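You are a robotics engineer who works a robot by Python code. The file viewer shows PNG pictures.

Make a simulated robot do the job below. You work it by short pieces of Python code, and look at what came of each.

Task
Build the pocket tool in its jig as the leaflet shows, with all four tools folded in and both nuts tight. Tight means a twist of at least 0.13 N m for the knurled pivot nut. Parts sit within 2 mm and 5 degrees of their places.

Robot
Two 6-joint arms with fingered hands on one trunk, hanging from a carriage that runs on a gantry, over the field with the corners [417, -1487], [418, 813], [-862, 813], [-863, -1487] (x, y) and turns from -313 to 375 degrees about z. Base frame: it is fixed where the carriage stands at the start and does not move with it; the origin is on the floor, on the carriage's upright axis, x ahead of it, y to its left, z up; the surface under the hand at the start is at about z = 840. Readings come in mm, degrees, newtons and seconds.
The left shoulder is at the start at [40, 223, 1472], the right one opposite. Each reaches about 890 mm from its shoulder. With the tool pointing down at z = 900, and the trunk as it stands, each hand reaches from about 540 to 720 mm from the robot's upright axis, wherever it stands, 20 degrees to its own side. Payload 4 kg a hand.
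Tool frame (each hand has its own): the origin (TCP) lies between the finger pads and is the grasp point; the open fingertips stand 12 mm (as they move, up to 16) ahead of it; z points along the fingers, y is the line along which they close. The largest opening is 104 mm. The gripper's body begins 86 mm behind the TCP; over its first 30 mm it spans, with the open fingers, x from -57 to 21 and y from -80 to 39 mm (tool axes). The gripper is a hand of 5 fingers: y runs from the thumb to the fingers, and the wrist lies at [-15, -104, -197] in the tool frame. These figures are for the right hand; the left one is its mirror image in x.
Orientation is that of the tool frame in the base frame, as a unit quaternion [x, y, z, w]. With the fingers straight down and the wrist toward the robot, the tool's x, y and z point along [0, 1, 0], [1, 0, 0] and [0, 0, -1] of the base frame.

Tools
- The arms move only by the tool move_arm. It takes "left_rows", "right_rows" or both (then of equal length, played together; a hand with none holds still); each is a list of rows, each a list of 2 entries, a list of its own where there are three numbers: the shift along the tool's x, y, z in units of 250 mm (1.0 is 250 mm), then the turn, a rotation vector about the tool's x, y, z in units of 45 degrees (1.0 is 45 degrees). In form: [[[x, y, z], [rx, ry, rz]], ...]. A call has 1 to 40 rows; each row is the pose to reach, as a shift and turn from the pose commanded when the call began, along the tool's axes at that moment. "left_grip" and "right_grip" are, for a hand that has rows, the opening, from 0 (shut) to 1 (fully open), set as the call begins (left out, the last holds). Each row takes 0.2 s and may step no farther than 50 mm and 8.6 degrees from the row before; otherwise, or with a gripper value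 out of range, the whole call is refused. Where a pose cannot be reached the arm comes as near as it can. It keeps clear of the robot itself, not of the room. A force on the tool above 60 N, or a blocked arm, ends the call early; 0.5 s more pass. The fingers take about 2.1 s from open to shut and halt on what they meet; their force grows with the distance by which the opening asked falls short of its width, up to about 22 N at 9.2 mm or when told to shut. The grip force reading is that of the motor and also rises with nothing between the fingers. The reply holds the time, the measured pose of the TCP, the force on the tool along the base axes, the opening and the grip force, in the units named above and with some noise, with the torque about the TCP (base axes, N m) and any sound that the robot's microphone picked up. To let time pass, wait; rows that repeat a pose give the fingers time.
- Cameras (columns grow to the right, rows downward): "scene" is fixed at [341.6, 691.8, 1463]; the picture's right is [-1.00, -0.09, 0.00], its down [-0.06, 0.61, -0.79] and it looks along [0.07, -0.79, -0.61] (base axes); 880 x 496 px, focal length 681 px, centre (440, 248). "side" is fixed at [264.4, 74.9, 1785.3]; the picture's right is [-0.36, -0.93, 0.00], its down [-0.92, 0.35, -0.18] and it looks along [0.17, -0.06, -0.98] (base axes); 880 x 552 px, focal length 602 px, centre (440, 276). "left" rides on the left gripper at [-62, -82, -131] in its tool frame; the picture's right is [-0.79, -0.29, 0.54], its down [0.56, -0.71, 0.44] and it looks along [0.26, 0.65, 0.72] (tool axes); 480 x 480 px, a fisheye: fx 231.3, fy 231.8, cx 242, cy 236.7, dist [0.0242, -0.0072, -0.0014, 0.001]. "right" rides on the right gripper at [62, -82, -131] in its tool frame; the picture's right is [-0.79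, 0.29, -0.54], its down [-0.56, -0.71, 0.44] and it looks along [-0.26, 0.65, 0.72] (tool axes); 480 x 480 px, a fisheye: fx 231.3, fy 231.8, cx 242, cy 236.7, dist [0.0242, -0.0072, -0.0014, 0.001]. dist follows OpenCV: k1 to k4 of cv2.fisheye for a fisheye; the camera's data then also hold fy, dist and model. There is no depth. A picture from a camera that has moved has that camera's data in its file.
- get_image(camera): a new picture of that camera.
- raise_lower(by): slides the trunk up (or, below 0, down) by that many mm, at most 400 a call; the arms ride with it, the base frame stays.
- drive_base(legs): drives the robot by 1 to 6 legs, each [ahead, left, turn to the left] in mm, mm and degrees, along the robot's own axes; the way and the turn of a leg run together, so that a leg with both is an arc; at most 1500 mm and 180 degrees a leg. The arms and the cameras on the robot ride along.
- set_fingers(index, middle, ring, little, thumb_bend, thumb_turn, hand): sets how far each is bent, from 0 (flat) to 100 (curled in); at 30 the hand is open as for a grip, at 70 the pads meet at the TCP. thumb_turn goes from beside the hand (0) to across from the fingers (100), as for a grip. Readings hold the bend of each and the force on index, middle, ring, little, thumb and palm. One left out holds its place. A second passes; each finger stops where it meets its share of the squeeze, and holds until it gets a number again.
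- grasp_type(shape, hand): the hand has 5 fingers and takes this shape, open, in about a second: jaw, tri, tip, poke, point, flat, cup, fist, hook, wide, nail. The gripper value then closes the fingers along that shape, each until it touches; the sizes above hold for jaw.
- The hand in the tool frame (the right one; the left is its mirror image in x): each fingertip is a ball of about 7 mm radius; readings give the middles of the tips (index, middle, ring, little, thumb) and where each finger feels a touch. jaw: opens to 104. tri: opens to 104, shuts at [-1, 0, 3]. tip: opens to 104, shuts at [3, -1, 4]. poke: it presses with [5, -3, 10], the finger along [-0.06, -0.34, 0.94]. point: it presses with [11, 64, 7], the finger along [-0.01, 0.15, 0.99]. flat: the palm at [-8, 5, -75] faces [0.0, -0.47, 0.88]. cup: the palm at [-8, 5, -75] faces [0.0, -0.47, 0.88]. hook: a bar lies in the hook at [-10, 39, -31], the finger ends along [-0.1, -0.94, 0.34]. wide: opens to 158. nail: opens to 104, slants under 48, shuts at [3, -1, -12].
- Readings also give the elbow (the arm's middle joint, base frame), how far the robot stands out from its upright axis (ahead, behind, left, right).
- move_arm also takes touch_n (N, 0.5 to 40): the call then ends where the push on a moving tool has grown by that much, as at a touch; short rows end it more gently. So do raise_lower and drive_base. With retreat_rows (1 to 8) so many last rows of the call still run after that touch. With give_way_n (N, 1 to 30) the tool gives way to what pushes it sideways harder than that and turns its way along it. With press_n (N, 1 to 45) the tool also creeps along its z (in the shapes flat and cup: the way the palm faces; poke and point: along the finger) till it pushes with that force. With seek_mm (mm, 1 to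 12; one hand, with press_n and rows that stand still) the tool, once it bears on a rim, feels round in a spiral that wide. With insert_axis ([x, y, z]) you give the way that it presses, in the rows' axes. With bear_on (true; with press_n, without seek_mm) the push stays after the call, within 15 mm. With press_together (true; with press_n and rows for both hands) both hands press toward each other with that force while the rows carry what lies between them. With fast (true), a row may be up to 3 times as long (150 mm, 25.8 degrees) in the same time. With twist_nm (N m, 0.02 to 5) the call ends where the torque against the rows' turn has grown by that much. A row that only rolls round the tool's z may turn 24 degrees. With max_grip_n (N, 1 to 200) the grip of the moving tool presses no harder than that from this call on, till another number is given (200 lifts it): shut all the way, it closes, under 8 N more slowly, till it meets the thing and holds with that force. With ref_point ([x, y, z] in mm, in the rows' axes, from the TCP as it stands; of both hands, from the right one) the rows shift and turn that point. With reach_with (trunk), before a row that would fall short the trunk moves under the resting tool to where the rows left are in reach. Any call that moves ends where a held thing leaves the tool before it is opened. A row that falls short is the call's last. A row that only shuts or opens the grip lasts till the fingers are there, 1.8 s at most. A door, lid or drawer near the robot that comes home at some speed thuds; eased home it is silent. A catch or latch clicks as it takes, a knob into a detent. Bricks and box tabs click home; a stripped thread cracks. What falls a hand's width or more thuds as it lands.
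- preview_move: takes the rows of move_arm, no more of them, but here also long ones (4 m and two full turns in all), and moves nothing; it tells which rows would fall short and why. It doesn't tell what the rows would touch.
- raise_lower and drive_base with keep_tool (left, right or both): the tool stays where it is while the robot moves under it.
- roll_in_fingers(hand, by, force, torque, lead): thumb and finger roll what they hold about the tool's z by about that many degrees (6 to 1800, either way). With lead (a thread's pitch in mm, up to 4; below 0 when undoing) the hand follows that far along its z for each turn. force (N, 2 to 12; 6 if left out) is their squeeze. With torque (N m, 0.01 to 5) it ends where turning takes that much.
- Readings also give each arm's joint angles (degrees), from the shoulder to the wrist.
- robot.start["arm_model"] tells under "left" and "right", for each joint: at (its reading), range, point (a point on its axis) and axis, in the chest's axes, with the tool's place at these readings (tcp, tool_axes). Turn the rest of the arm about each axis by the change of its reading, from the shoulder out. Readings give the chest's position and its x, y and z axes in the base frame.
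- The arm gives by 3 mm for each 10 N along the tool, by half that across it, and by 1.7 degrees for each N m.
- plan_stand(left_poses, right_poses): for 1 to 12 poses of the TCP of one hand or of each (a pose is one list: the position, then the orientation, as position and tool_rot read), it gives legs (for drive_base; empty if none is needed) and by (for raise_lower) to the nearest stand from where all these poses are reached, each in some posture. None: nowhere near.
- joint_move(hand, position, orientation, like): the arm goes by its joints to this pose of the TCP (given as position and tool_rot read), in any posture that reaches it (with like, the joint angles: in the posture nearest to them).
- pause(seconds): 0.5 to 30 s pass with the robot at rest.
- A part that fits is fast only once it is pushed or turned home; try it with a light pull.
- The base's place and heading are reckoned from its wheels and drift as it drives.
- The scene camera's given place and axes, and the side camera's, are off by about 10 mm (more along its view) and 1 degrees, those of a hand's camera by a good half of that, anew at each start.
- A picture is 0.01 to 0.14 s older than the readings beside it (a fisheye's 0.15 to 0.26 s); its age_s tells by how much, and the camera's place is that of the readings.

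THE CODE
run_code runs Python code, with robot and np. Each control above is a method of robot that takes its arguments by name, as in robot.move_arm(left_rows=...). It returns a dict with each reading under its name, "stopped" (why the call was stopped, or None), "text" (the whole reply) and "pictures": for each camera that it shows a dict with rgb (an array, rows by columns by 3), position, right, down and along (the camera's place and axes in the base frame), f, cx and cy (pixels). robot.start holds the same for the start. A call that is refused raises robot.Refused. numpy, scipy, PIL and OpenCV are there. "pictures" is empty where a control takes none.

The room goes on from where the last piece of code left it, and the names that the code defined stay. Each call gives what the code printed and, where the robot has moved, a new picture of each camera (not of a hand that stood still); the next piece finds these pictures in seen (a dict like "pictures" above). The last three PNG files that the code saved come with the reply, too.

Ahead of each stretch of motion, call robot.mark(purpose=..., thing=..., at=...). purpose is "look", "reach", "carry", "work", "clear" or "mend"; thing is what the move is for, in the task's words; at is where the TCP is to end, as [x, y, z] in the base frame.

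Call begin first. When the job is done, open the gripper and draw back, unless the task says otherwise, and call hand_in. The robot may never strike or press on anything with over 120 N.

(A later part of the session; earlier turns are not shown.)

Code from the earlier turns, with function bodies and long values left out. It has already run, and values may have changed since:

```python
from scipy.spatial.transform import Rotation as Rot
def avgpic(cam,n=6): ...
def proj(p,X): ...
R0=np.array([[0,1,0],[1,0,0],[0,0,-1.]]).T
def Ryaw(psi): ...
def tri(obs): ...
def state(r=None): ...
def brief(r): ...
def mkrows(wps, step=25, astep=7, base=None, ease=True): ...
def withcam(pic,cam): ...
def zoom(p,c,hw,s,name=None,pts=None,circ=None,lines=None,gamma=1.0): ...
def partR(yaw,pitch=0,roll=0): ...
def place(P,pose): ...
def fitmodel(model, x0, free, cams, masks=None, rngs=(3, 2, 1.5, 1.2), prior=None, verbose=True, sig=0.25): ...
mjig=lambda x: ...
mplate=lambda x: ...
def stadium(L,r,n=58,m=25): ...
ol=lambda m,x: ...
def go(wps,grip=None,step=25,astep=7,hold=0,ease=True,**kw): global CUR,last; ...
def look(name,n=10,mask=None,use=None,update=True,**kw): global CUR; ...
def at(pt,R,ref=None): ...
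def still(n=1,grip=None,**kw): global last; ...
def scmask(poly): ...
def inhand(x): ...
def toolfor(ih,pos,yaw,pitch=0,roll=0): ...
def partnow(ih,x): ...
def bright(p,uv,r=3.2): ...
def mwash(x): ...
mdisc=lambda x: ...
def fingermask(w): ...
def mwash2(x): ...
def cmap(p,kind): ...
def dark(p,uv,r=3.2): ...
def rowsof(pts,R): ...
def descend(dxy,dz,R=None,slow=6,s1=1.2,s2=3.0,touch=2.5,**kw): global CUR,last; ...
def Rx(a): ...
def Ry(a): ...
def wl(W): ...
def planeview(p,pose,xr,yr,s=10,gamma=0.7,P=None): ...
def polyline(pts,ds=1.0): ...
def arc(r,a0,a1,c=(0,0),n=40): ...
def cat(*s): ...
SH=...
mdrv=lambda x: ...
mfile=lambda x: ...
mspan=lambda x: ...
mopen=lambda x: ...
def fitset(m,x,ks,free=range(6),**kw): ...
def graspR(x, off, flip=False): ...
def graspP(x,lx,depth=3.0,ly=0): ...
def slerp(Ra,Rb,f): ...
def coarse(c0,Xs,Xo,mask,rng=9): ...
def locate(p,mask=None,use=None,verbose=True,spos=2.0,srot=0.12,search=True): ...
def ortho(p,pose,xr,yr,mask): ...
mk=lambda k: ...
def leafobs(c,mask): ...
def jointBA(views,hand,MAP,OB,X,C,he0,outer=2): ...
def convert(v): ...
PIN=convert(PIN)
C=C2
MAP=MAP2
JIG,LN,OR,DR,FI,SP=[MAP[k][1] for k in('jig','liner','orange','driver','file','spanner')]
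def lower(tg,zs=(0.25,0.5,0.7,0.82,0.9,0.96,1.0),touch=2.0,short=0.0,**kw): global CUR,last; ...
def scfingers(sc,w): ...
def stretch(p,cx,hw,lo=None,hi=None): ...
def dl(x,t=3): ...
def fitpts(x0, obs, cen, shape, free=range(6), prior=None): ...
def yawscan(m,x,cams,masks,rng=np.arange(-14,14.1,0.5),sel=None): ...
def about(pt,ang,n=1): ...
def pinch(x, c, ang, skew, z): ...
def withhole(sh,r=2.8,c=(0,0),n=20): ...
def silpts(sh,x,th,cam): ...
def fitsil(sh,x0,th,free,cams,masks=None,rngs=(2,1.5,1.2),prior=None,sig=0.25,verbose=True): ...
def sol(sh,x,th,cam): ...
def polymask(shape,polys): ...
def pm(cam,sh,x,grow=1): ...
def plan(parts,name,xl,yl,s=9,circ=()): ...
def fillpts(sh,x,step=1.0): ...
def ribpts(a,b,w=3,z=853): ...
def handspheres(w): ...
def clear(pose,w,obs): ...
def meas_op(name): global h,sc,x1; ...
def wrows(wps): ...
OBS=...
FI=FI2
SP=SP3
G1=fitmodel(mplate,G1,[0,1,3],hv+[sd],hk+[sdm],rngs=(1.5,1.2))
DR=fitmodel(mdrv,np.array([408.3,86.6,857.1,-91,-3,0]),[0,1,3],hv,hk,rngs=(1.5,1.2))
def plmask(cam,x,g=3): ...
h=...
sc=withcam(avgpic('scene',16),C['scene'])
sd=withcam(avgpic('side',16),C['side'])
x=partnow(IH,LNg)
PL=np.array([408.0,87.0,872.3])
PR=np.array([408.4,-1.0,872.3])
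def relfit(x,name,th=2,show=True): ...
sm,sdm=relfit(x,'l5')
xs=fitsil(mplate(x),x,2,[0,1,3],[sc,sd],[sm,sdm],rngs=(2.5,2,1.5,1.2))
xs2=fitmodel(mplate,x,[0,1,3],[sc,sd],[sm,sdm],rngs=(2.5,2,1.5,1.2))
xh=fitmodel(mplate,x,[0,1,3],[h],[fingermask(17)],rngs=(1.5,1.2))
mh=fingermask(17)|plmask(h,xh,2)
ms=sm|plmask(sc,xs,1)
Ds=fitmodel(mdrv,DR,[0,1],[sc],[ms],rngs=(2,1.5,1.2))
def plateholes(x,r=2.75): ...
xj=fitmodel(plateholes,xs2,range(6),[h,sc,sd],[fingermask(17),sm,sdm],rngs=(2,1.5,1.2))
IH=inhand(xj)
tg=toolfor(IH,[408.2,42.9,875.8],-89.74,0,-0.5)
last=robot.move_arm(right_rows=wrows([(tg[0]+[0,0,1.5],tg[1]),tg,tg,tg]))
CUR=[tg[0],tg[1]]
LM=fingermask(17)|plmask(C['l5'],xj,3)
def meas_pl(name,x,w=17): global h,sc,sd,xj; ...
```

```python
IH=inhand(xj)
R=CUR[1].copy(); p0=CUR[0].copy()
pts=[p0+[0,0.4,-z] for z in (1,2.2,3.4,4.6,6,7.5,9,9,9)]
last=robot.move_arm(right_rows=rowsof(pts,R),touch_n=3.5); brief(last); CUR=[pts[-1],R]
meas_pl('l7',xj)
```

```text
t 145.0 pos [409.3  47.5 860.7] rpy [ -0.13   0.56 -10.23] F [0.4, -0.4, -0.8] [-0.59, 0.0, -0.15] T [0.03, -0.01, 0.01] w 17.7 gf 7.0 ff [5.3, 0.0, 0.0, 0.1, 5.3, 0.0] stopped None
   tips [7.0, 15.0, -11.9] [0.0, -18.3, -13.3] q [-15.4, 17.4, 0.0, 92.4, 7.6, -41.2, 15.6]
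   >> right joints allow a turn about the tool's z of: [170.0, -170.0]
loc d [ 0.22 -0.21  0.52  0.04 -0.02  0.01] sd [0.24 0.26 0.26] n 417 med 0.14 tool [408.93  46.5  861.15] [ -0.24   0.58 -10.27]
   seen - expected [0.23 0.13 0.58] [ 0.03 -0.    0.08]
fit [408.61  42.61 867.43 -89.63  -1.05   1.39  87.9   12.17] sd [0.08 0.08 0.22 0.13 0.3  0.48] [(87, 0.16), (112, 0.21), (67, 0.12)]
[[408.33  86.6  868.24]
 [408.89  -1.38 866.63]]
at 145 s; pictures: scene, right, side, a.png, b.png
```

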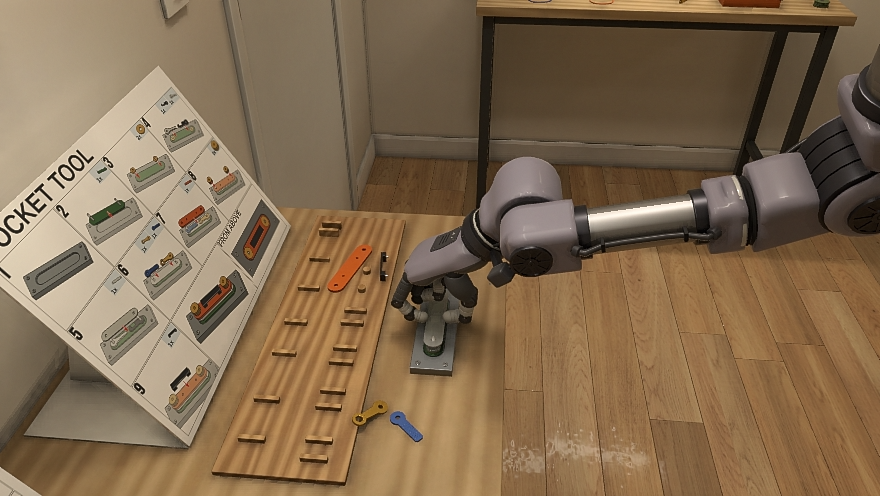

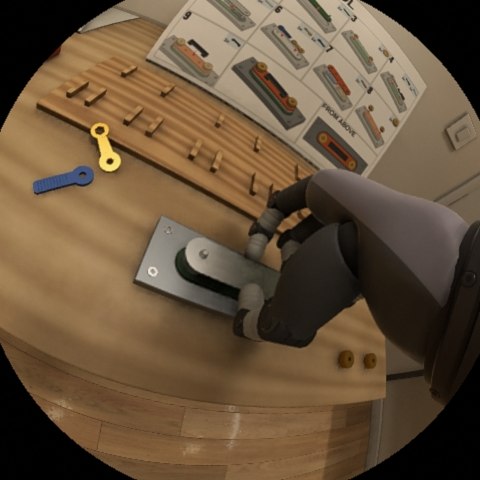

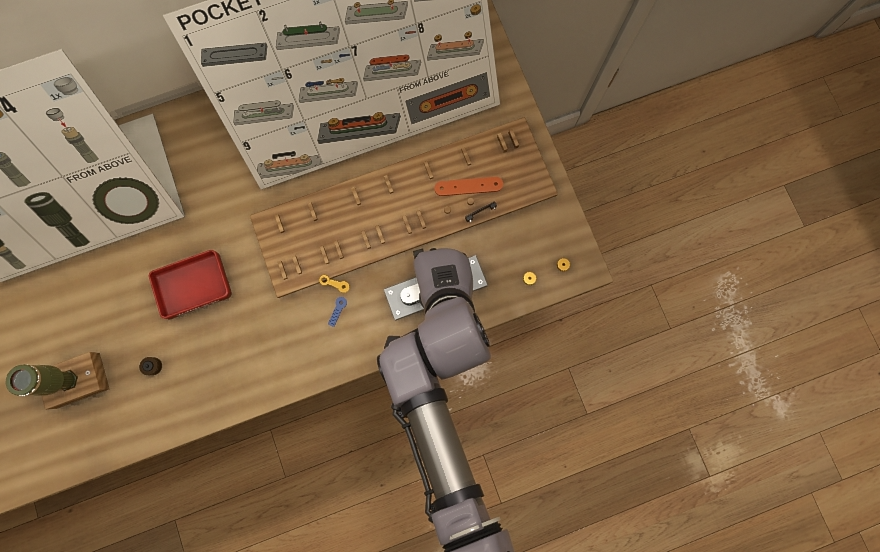

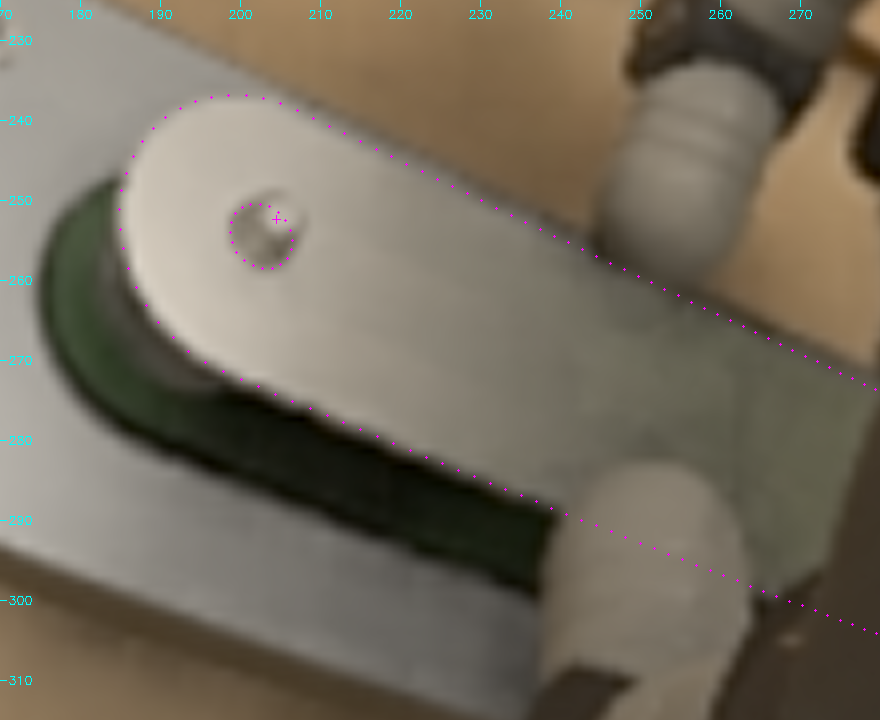

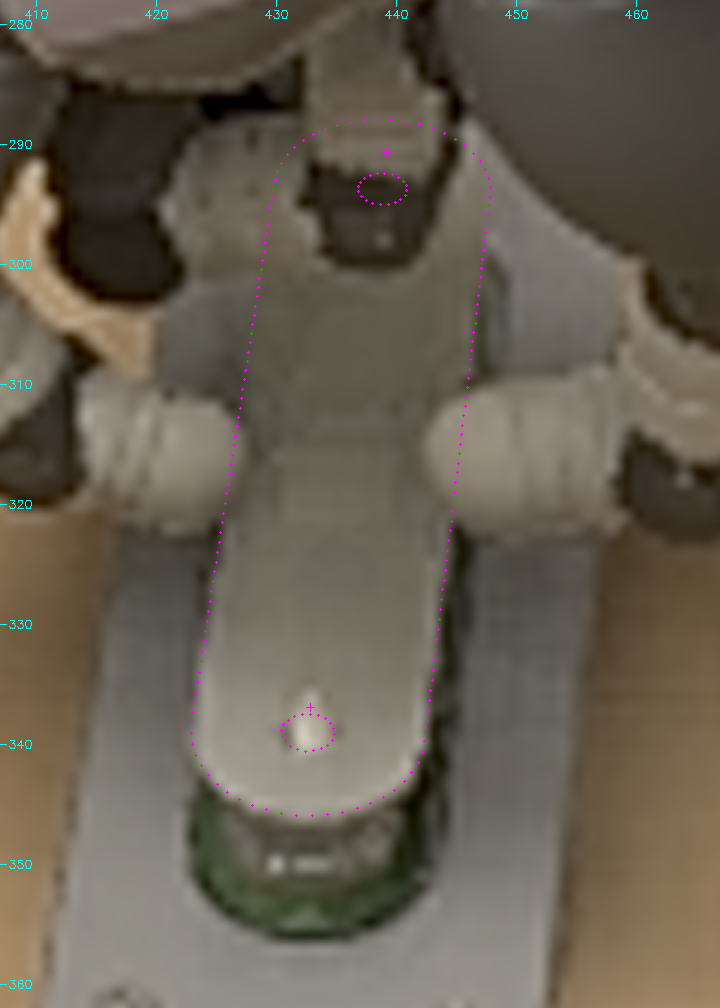

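```python
IH=inhand(xj)
R=CUR[1].copy(); p0=CUR[0].copy()
pts=[p0+[-0.3,0.2,-z] for z in (1.5,3.3,5,6.5,7.7,8.6,9.0,9.0,9.0)]
last=robot.move_arm(right_rows=rowsof(pts,R),touch_n=3.5); brief(last); CUR=[pts[-1],R]
meas_pl('l8',xj)
```

```text
t 147.0 pos [409.3  48.2 852.9] rpy [ -0.13   0.56 -10.23] F [-0.4, -0.1, 0.1] [0.34, -0.29, -0.33] T [-0.02, 0.03, -0.03] w 17.6 gf 7.0 ff [5.2, 0.0, 0.0, 0.0, 5.5, 0.0] stopped None
   tips [7.2, 14.3, -11.9] [0.0, -18.3, -13.3] q [-14.8, 16.8, 0.0, 90.3, 7.4, -39.8, 15.0]
   >> right joints allow a turn about the tool's z of: [170.0, -170.0]
loc d [ 0.9  -0.88  0.33  0.03  0.01  0.03] sd [0.23 0.24 0.24] n 441 med 0.17 tool [409.13  47.4  852.05] [ -0.21   0.62 -10.33]
   seen - expected [ 0.5  0.7 -0.1] [ 0.03  0.03 -0.06]
fit [408.8   43.06 858.33 -89.63  -0.13   0.37  87.9   12.17] sd [0.09 0.08 0.25 0.13 0.33 0.45] [(86, 0.13), (114, 0.12), (66, 0.14)]
[[408.52  87.06 858.43]
 [409.08  -0.94 858.23]]
at 147 s; pictures: scene, right, side, a.png, b.png
```

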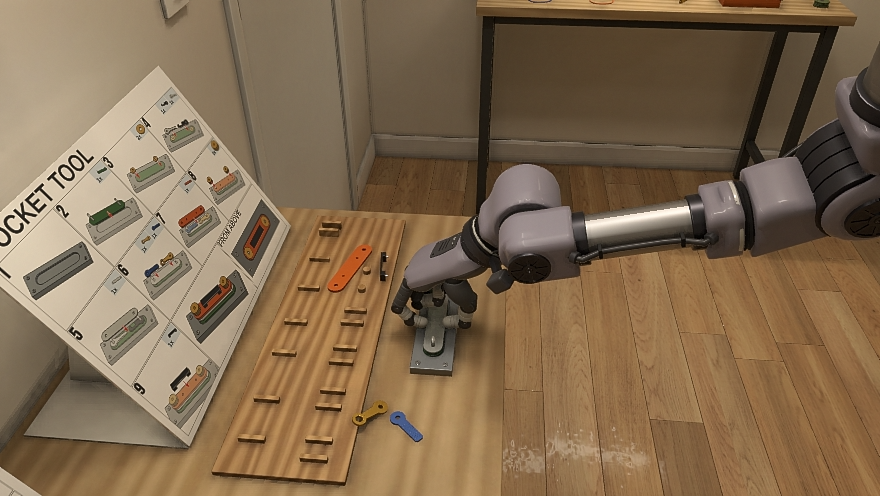

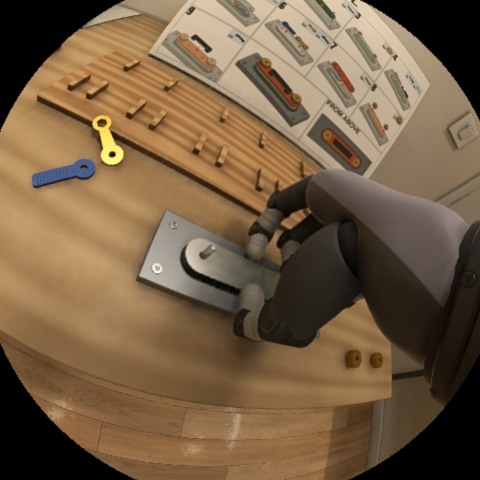

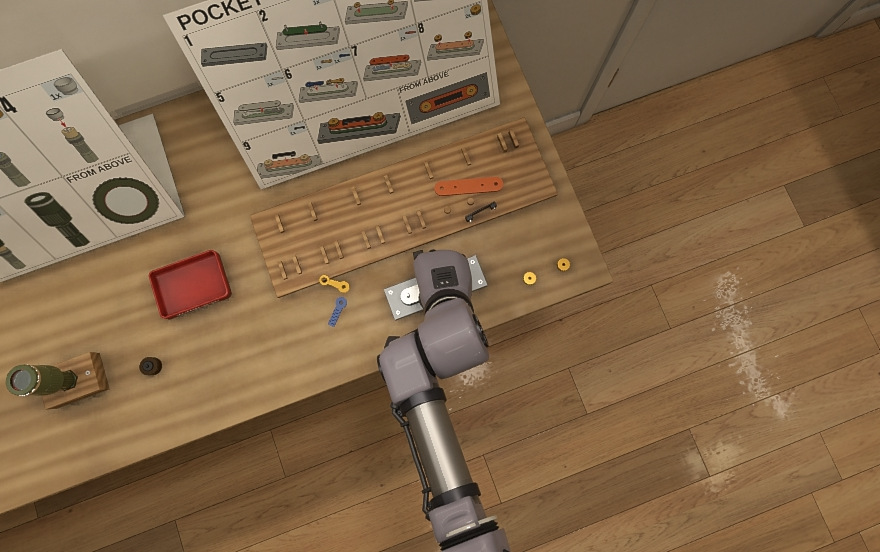

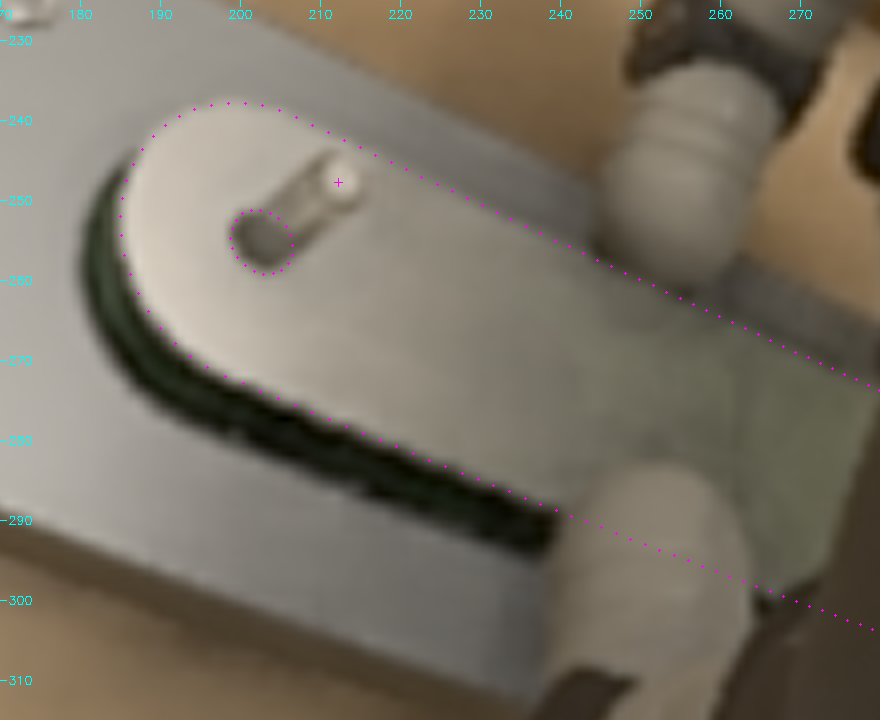

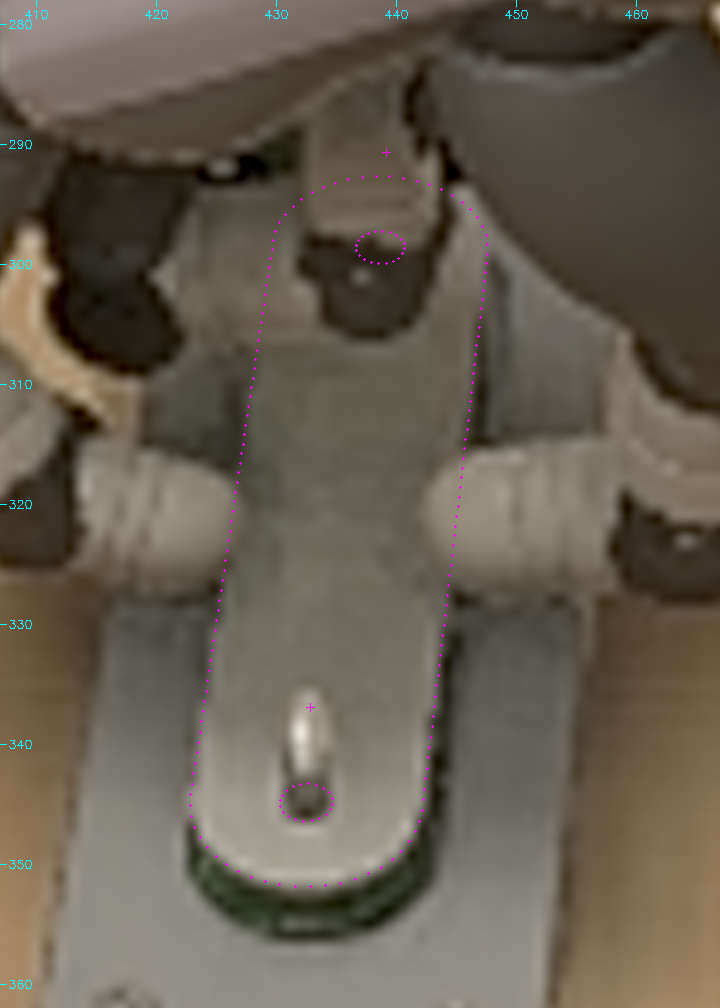

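```python
print(np.round(SH['file'][0][SH['file'][0][:,1]>0][::3],1).tolist())
LNj=xj.copy()
FI=fitmodel(mfile,FI,[0,1,3],[h,sc,sd],rngs=(2,1.5,1.2))
SP=fitmodel(mspan,SP,range(6),[h,sc,sd,C['l5']],rngs=(2,1.5,1.2))
MAP['file']=(mfile,FI); MAP['spanner']=(mspan,SP)
gp,gR=pinch(np.r_[FI[:4],0,0],(14,0.6),90,12.5,-3.0); gp=gp+gR@[0,-1.5,0]
print(gp,Rot.from_matrix(gR@R0.T).as_euler('xyz',degrees=True))
OBS['span']=fillpts(SH['spanner'],SP)
print(clear(at(gp,gR),14,OBS))
R=CUR[1].copy(); p0=CUR[0].copy()
wp1=[(p0+[0,0,30],R)]
wps=[at([418,110,892],Ryaw(-60)),at([428,180,880],Ryaw(-125)),at(gp+[0,0,22],gR),at(gp+[0,0,10],gR)]
print(robot.preview_move(right_rows=mkrows(wp1+wps+[at(gp,gR)],base=CUR,astep=8.3))['text'])
```

```text
[[6.7, 6.0], [4.1, 8.0], [0.9, 9.0], [-2.4, 8.7], [-5.4, 7.2], [-7.6, 4.7], [-8.8, 1.7], [40.0, 1.5], [36.0, 5.5], [32.9, 5.5], [29.9, 5.5], [26.8, 5.5], [23.8, 5.5], [20.7, 5.5], [17.7, 5.5], [14.6, 5.5], [11.6, 5.5], [8.5, 5.5]]
fit [438.91 190.39 842.51 137.01  -0.14   0.28] sd [0.06 0.06 0.16] [(104, 0.08), (104, 0.13), (104, 0.24)]
fit [460.86 178.29 844.81  50.89  10.64 -10.73] sd [0.07 0.05 0.1  0.15 0.21 0.69] [(108, 0.1), (108, 0.17), (108, 0.09), (108, 0.06)]
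[429.5  200.34 839.51] [   0.      0.   -145.49]
{('index', 'file'): 3.1, ('index', 'table'): 0.9, ('thumb', 'table'): 0.2, ('thumbprox', 'table'): 0.2, ('inail', 'table'): 0.3, ('tnail', 'table'): 0.3}
right hand would fall short: row 14, 15, 16, 17, 18, 19, 20 (row 14: the arm would meet the robot's body; short by 6.0 mm and 5.0 degrees; another posture of the arm reaches the last pose; with reach_with the robot looks for a place from which the rows are in reach)
right fingertips at the last pose, as now bent (base frame): [[417.0, 190.0, 847.0], [421.0, 214.0, 893.0], [413.0, 229.0, 900.0], [406.0, 244.0, 905.0], [440.0, 214.0, 848.0]]
at 147 s; pictures: scene, side
```

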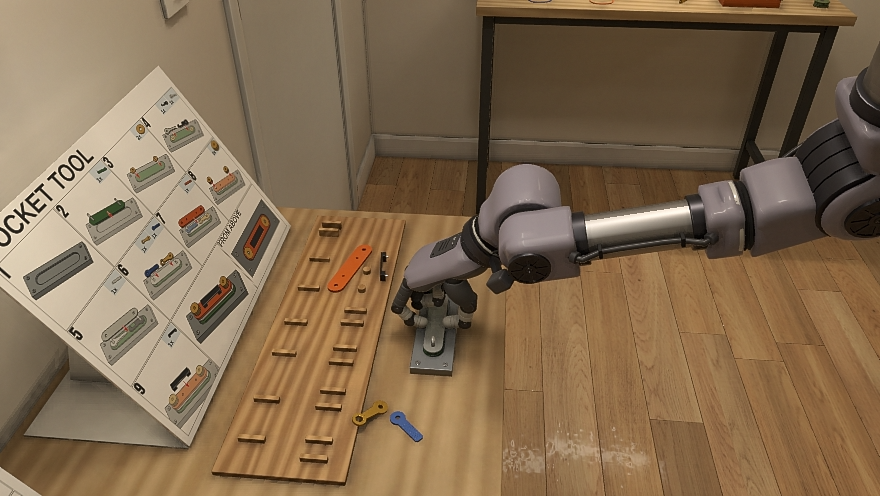

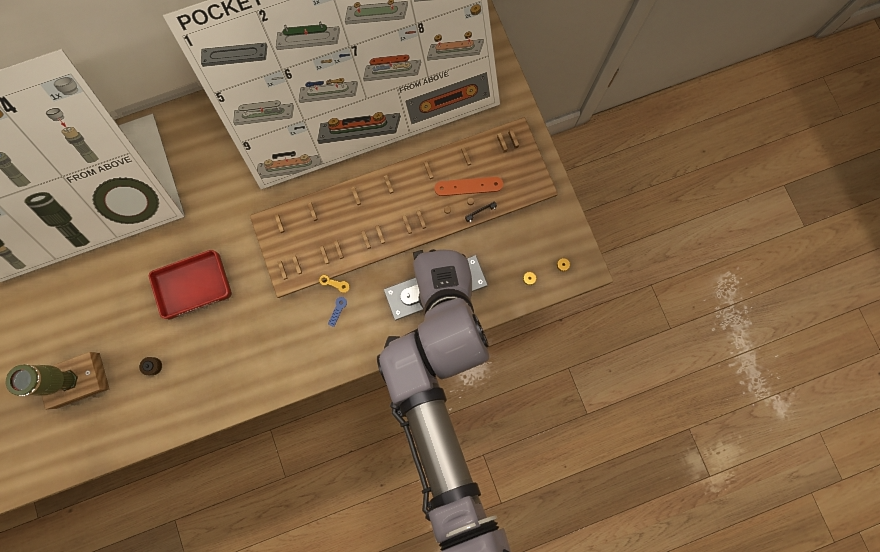

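```python
def pv(wps,**kw):
    t=robot.preview_move(right_rows=wrows(wps))['text']; return t.split('\n')[0][:330]
gpB,gRB=pinch(np.r_[FI[:4],0,0],(14,0),-90,12.5,-3.0)
print('B',pv([(p0+[0,0,30],R),at(gpB+[0,0,30],gRB),at(gpB,gRB),at(gpB+[0,0,40],gRB),at([415,120,890],Ryaw(100)),at([408,73,885],Ryaw(167.5)),at([408,73,858],Ryaw(167.5))]))
for psi in (-100,-115,-125,-135,-145):
    print(psi,pv([(p0+[0,0,30],R),at([425,150,880],Ryaw(psi/2)),at(gp+[0,0,15],Ryaw(psi)),at(gp,Ryaw(psi))]))
for tl in ((10,0),(-10,0),(0,10),(0,-10)):
    Rt=Rx(tl[0])@Ry(tl[1])@gR
    print(tl,pv([(p0+[0,0,30],R),at([425,150,880],Ryaw(-70)),at(gp+[0,0,15],Rt),at(gp,Rt)]))
def p7(pose): return list(map(float,pose[0]))+Rot.from_matrix(pose[1]).as_quat().tolist()
poses=[at(gp,gR),at(gp+[0,0,40],gR),at([408,73,858],Ryaw(-12)),at([470,190,845],Ryaw(-52)),at([408,13,858],Ryaw(-13)),at([545,-67,848],Ryaw(-25)),at([371,-161,845],Ryaw(-10))]
print(robot.plan_stand(right_poses=[p7(q) for q in poses])['text'])
```

```text
B right hand would fall short: row 6 (row 6: joint 5 at its end (1 is at the shoulder); short by 12.0 mm and 16.0 degrees; another posture of the arm reaches the last pose; with reach_with the robot looks for a place from which the rows are in reach)
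-100 right hand would fall short: row 3, 4 (row 3: the arm would meet the robot's body; short by 38.0 mm and 31.0 degrees; another posture of the arm reaches the last pose; with reach_with the robot looks for a place from which the rows are in reach)
-115 right hand would fall short: row 3, 4 (row 3: the arm would meet the robot's body; short by 42.0 mm and 41.0 degrees; another posture of the arm reaches the last pose; with reach_with the robot looks for a place from which the rows are in reach)
-125 right hand would fall short: row 3, 4 (row 3: the arm would meet the robot's body; short by 45.0 mm and 46.0 degrees; another posture of the arm reaches the last pose; with reach_with the robot looks for a place from which the rows are in reach)
-135 right hand would fall short: row 3, 4 (row 3: the arm would meet the robot's body; short by 48.0 mm and 52.0 degrees; another posture of the arm reaches the last pose; with reach_with the robot looks for a place from which the rows are in reach)
-145 right hand would fall short: row 3, 4 (row 3: the arm would meet the robot's body; short by 50.0 mm and 57.0 degrees; another posture of the arm reaches the last pose; with reach_with the robot looks for a place from which the rows are in reach)
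(10, 0) every row is in reach
(-10, 0) right hand would fall short: row 3, 4 (row 3: the arm would meet the robot's body; short by 52.0 mm and 64.0 degrees; another posture of the arm reaches the last pose; with reach_with the robot looks for a place from which the rows are in reach)
(0, 10) right hand would fall short: row 3, 4 (row 3: the arm would meet the robot's body; short by 51.0 mm and 62.0 degrees; another posture of the arm reaches the last pose; with reach_with the robot looks for a place from which the rows are in reach)
(0, -10) right hand would fall short: row 3, 4 (row 3: the arm would meet the robot's body; short by 47.0 mm and 57.0 degrees; another posture of the arm reaches the last pose; with reach_with the robot looks for a place from which the rows are in reach)
legs: [[150.0, 0.0, 0.0], [0.0, 0.0, 15.0]]
by: 0.0
at 147 s; pictures: scene, side
```

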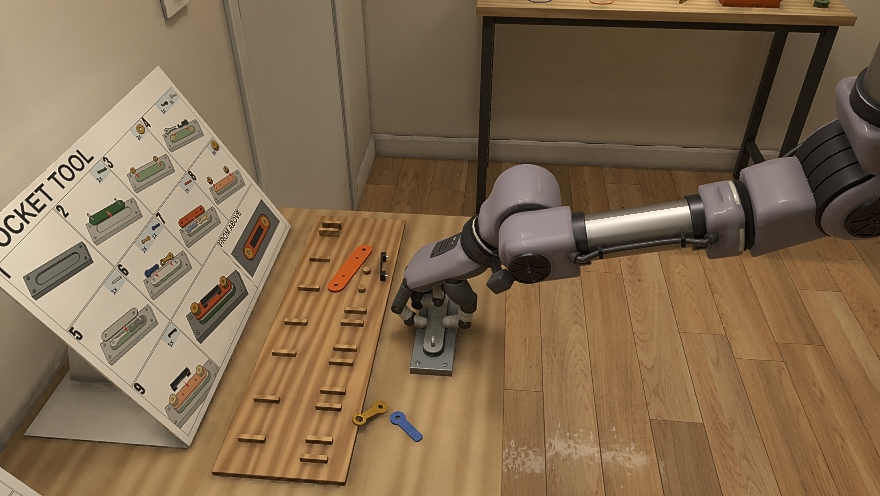

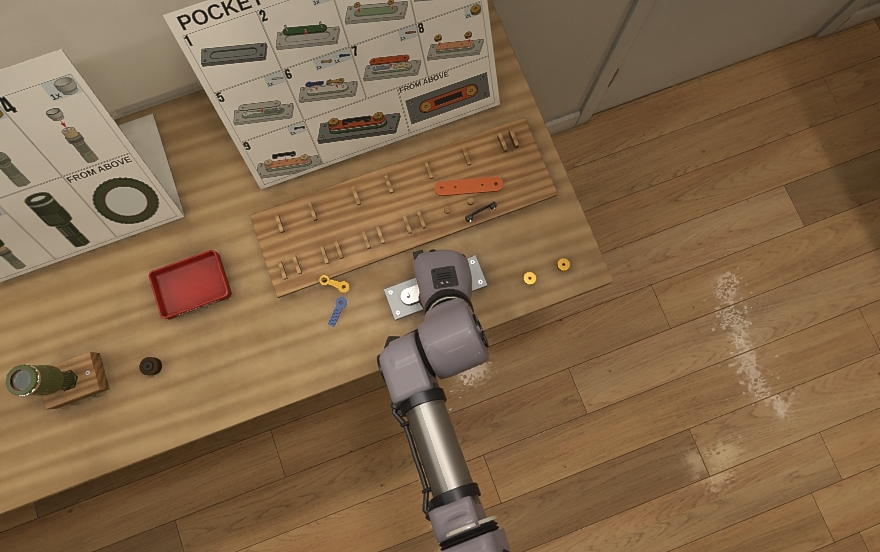

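```python
R=CUR[1].copy(); p0=CUR[0].copy()
robot.mark(purpose='clear',thing='liner',at=(p0+[0,0,32]).tolist())
pts=[p0,p0+[0,0,1.5],p0+[0,0,10],p0+[0,0,23],p0+[0,0,32]]
last=robot.move_arm(right_rows=rowsof(pts,R),right_grip=25/104); brief(last); CUR=[pts[-1],R]
robot.mark(purpose='reach',thing='file',at=at(gp,gR)[0].tolist())
pa,Ra=state(last)
last=robot.drive_base(legs=[[0,80,0]]); brief(last); print(last['robot x, y, heading'])
pb,Rb=state(last); CUR=[CUR[0]+pb-pa,Rb@Ra.T@CUR[1]]
h=look('f0',10,fingermask(25),search=7)
wps=[at([422,170,885],Ryaw(-60)),at([428,195,872],Ryaw(-120)),at(gp+[0,0,20],gR),at(gp+[0,0,10],gR)]
print(robot.preview_move(right_rows=mkrows(wps+[at(gp,gR)],base=CUR,astep=8.3))['text'])
```

```text
t 149.1 pos [410.4  48.7 883.2] rpy [ -0.13   0.56 -10.23] F [0.9, -0.6, 0.0]  T [0.02, -0.02, 0.01] w 25.4 gf 0.1 ff [0.0, 0.0, 0.0, 0.1, 0.0, 0.1] stopped None
   tips [8.7, 18.7, -12.1] [0.4, -20.1, -13.6] q [-16.6, 18.7, 0.0, 97.3, 7.8, -44.9, 17.1]
   >> right joints allow a turn about the tool's z of: [160.0, -170.0]
t 150.4 pos [411.2 128.9 883.6] rpy [ -0.13   0.56 -10.23] F [-0.3, 0.0, -0.4]  T [0.04, -0.01, 0.0] w 25.4 gf 0.1 ff [0.1, 0.0, 0.1, 0.0, 0.0, 0.1] stopped None
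   tips [8.7, 18.7, -12.1] [0.4, -20.1, -13.6] q [-16.6, 18.7, 0.0, 97.2, 7.8, -44.8, 17.1]
[28.8, 526.8, -0.3]
loc d [ 2.22  1.61 -1.2  -0.06  0.11  0.04] sd [0.35 0.3  0.23] n 480 med 0.22 tool [410.14 127.59 883.65] [ -0.17   0.6  -10.21]
   seen - expected [ 0.21 -0.01 -0.8 ] [ 0.04 -0.02  0.11]
every row is in reach
right fingertips at the last pose, as now bent (base frame): [[414.0, 188.0, 847.0], [423.0, 216.0, 883.0], [416.0, 231.0, 890.0], [410.0, 246.0, 897.0], [442.0, 216.0, 848.0]]
at 150 s; pictures: scene, right, left, side
```

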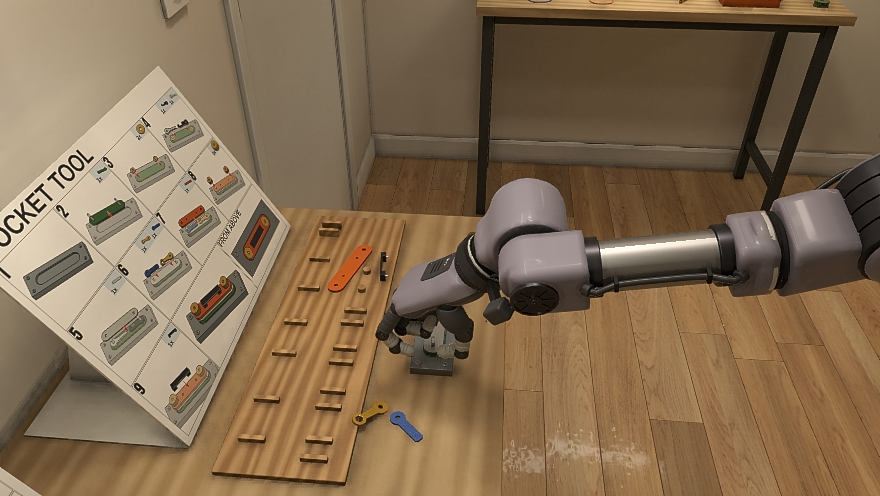

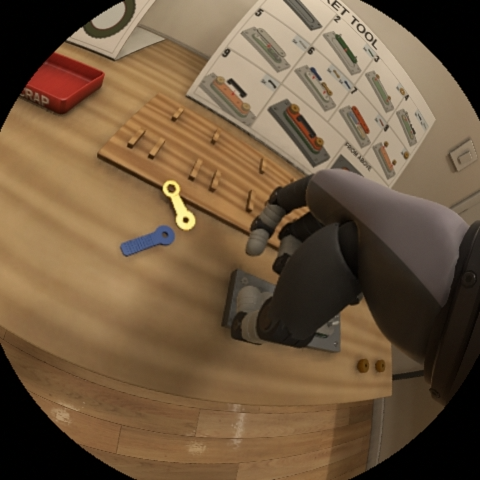

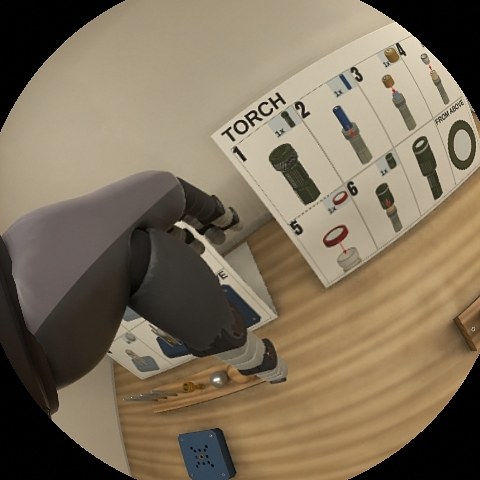

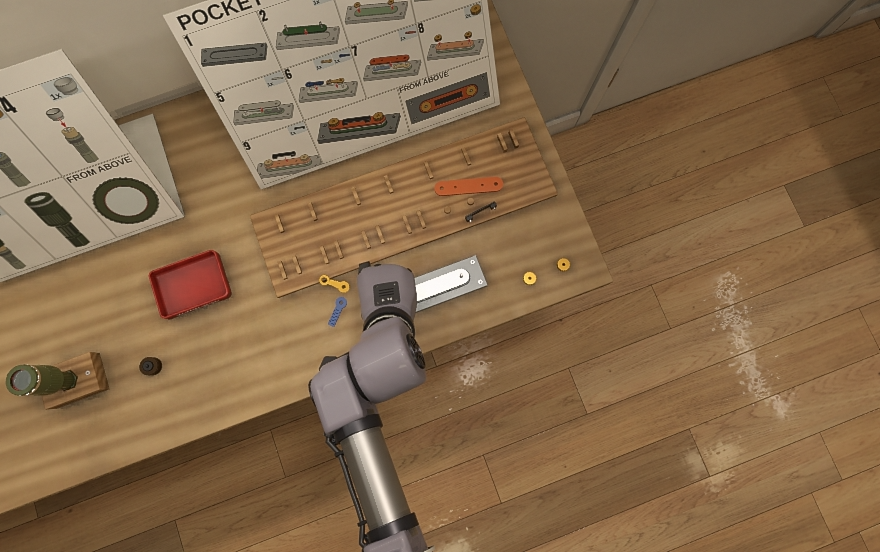

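```python
gp,gR=pinch(np.r_[FI[:4],0,0],(14,0),90,12.5,-3.0); gp=gp+gR@[0,-1.0,0]
wps=[at([422,170,885],Ryaw(-60)),at([428,195,872],Ryaw(-120)),at(gp+[0,0,20],gR),at(gp+[0,0,9],gR)]
go(wps,grip=14/104,astep=8.3,hold=2)
h=look('f1',12,fingermask(14),search=5); print(CUR[0]+CUR[1]@PIN-gp)
sc=withcam(avgpic('scene',12),C['scene'])
zoom(h,(235,270),(60,60),7,'a.png',gamma=0.7,lines=[ol(mfile,FI),ol(mspan,SP)],pts=[CUR[0]+CUR[1]@PIN,gp])
zoom(sc,(400,415),(45,40),10,'b.png',gamma=0.7,pts=[CUR[0]+CUR[1]@PIN],lines=[ol(mfile,FI)])
```

```text
t 154.6 pos [424.2 206.2 845.4] rpy [   0.05    0.15 -145.69] F [-0.3, -0.1, -0.5] [0.27, -0.01, -0.41] T [0.02, -0.02, 0.01] w 14.3 gf 0.2 ff [0.0, 0.0, 0.0, 0.0, 0.0, 0.1] stopped None
   tips [7.0, 13.1, -11.9] [0.7, -14.9, -13.4] q [19.8, -3.6, 0.0, 49.7, -22.7, -101.3, 149.2]
   >> right joints allow a turn about the tool's z of: [20.0, -310.0]
loc d [-1.06  0.47 -0.88  0.15  0.14 -0.18] sd [0.25 0.26 0.26] n 599 med 0.27 tool [425.83 207.28 845.26] [   0.05    0.37 -145.85]
   seen - expected [1.2  3.59 0.67] [ 0.17 -0.33 -0.36]
[1.15 3.54 9.68]
at 155 s; pictures: scene, right, side, a.png, b.png
```

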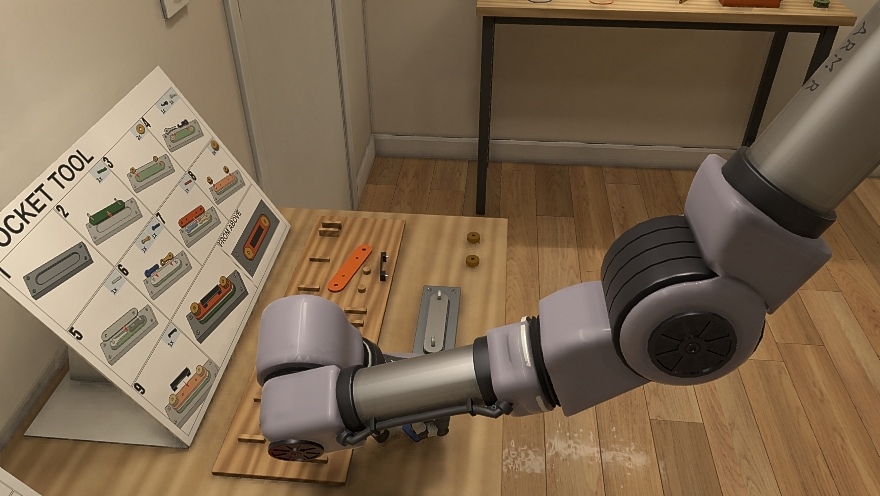

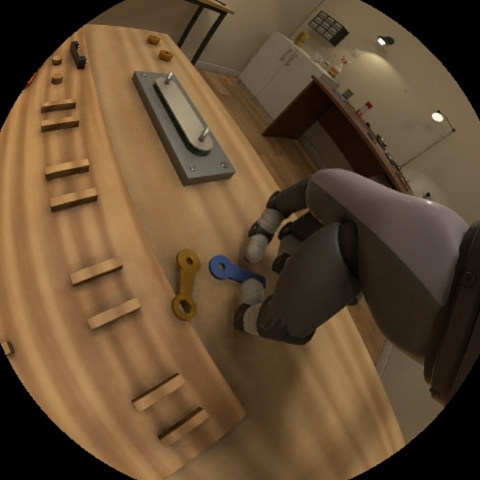

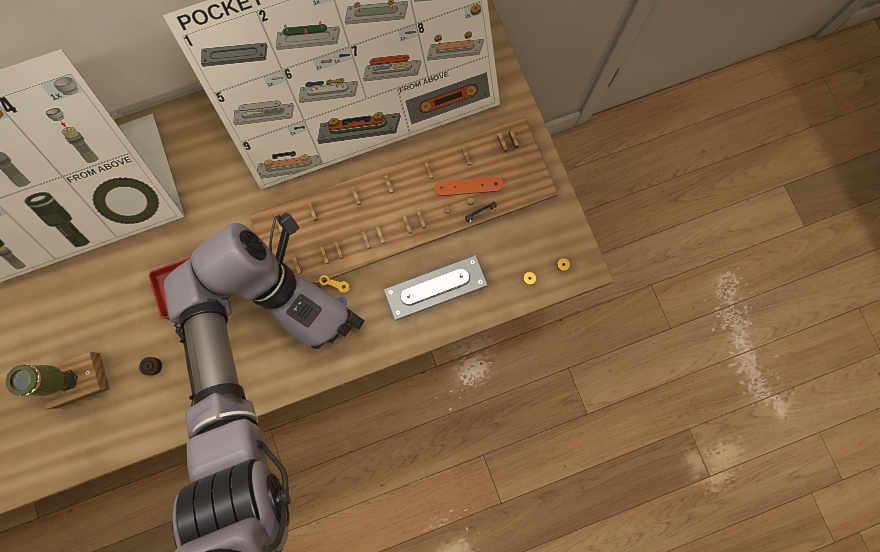

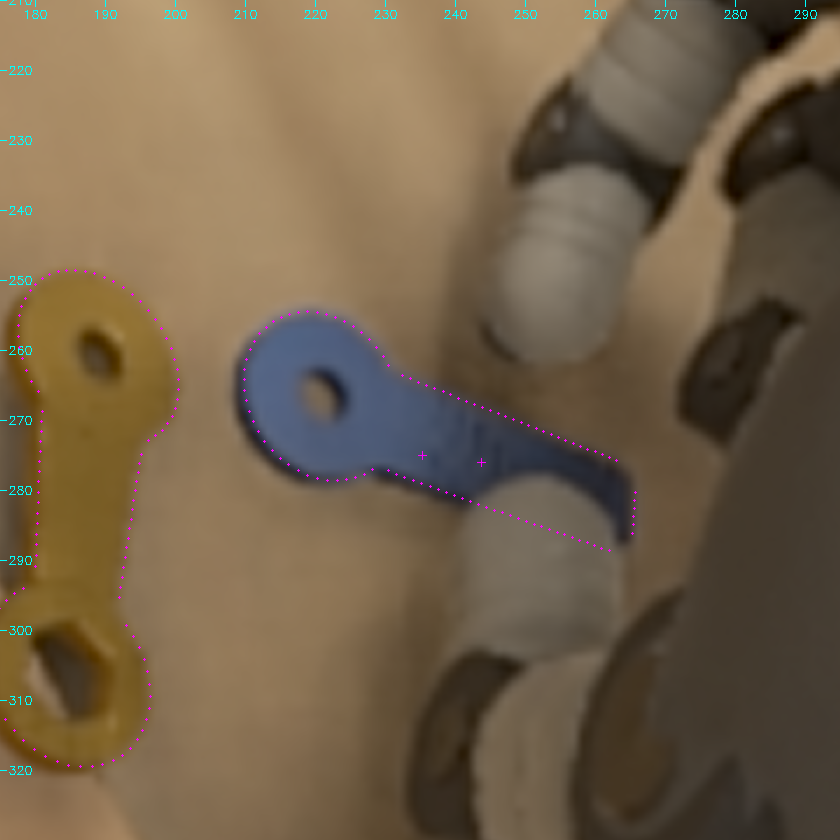

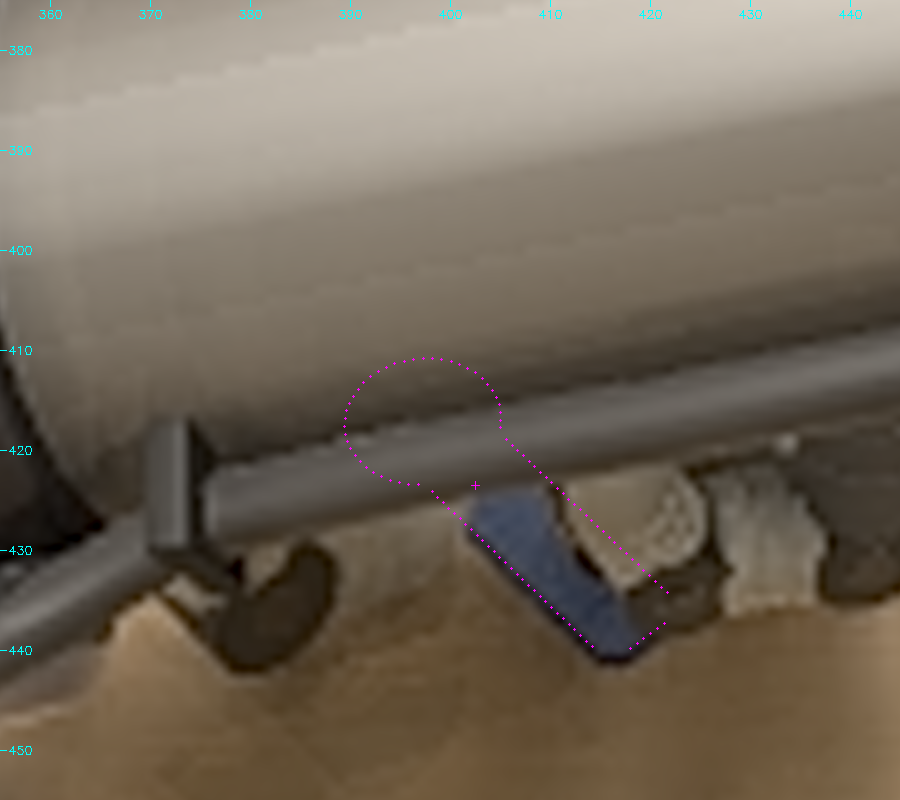

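```python
sd=withcam(avgpic('side',16),C['side'])
LNj=fitmodel(mplate,LNj,range(6),[h,sc,sd],[None,polymask((496,880),[[(400,345),(470,342),(470,380),(400,380)]]),None],rngs=(2,1.5,1.2))
print(place(np.array([[-44,0],[44,0]]),LNj))
zoom(sc,(437,320),(30,42),12,'c.png',gamma=0.7,lines=[ol(mplate,LNj)],pts=[PL,PR])
gp=gp+partR(FI[3])@[0.5,0,0]
tg=at(gp,gR)
pts=[tg[0]+[0,0,z] for z in (7,4.5,2.5,1.2,1.2,1.2)]
last=robot.move_arm(right_rows=rowsof(pts,gR),touch_n=3); brief(last); CUR=[pts[-1],gR]
h=look('f2',12,fingermask(14),search=5); print(gR.T@(CUR[0]+CUR[1]@PIN-gp))
zoom(h,(240,270),(45,45),10,'a.png',gamma=0.7,lines=[ol(mfile,FI)],pts=[CUR[0]+CUR[1]@PIN,gp])
```

```text
fit [408.67  42.71 857.31 -89.55   0.01  -0.23  87.9   12.17] sd [0.04 0.1  0.06 0.08 0.09 0.24] [(161, 0.09), (133, 0.18), (162, 0.15)]
[[408.33  86.71 857.3 ]
 [409.01  -1.29 857.31]]
t 156.0 pos [423.3 202.7 835. ] rpy [   0.16   -0.3  -145.18] F [-0.4, 0.3, 0.5] [-0.01, -0.1, -0.07] T [0.03, -0.04, -0.01] w 14.3 gf 0.1 ff [0.0, 0.0, 0.0, 0.0, 0.0, 0.0] stopped None
   tips [7.0, 13.1, -11.9] [0.7, -14.9, -13.4] q [20.7, -3.3, 0.0, 46.2, -22.8, -99.1, 149.7]
   >> right joints allow a turn about the tool's z of: [20.0, -310.0]
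loc d [ 0.78  0.36 -0.25  0.15  0.13 -0.12] sd [0.22 0.25 0.26] n 577 med 0.24 tool [424.04 203.24 836.41] [   0.18   -0.12 -145.42]
   seen - expected [-0.23 -0.8  -0.39] [-0.21 -0.01  0.07]
[ 0.51  0.63 -0.83]
at 156 s; pictures: scene, right, side, c.png, a.png
```

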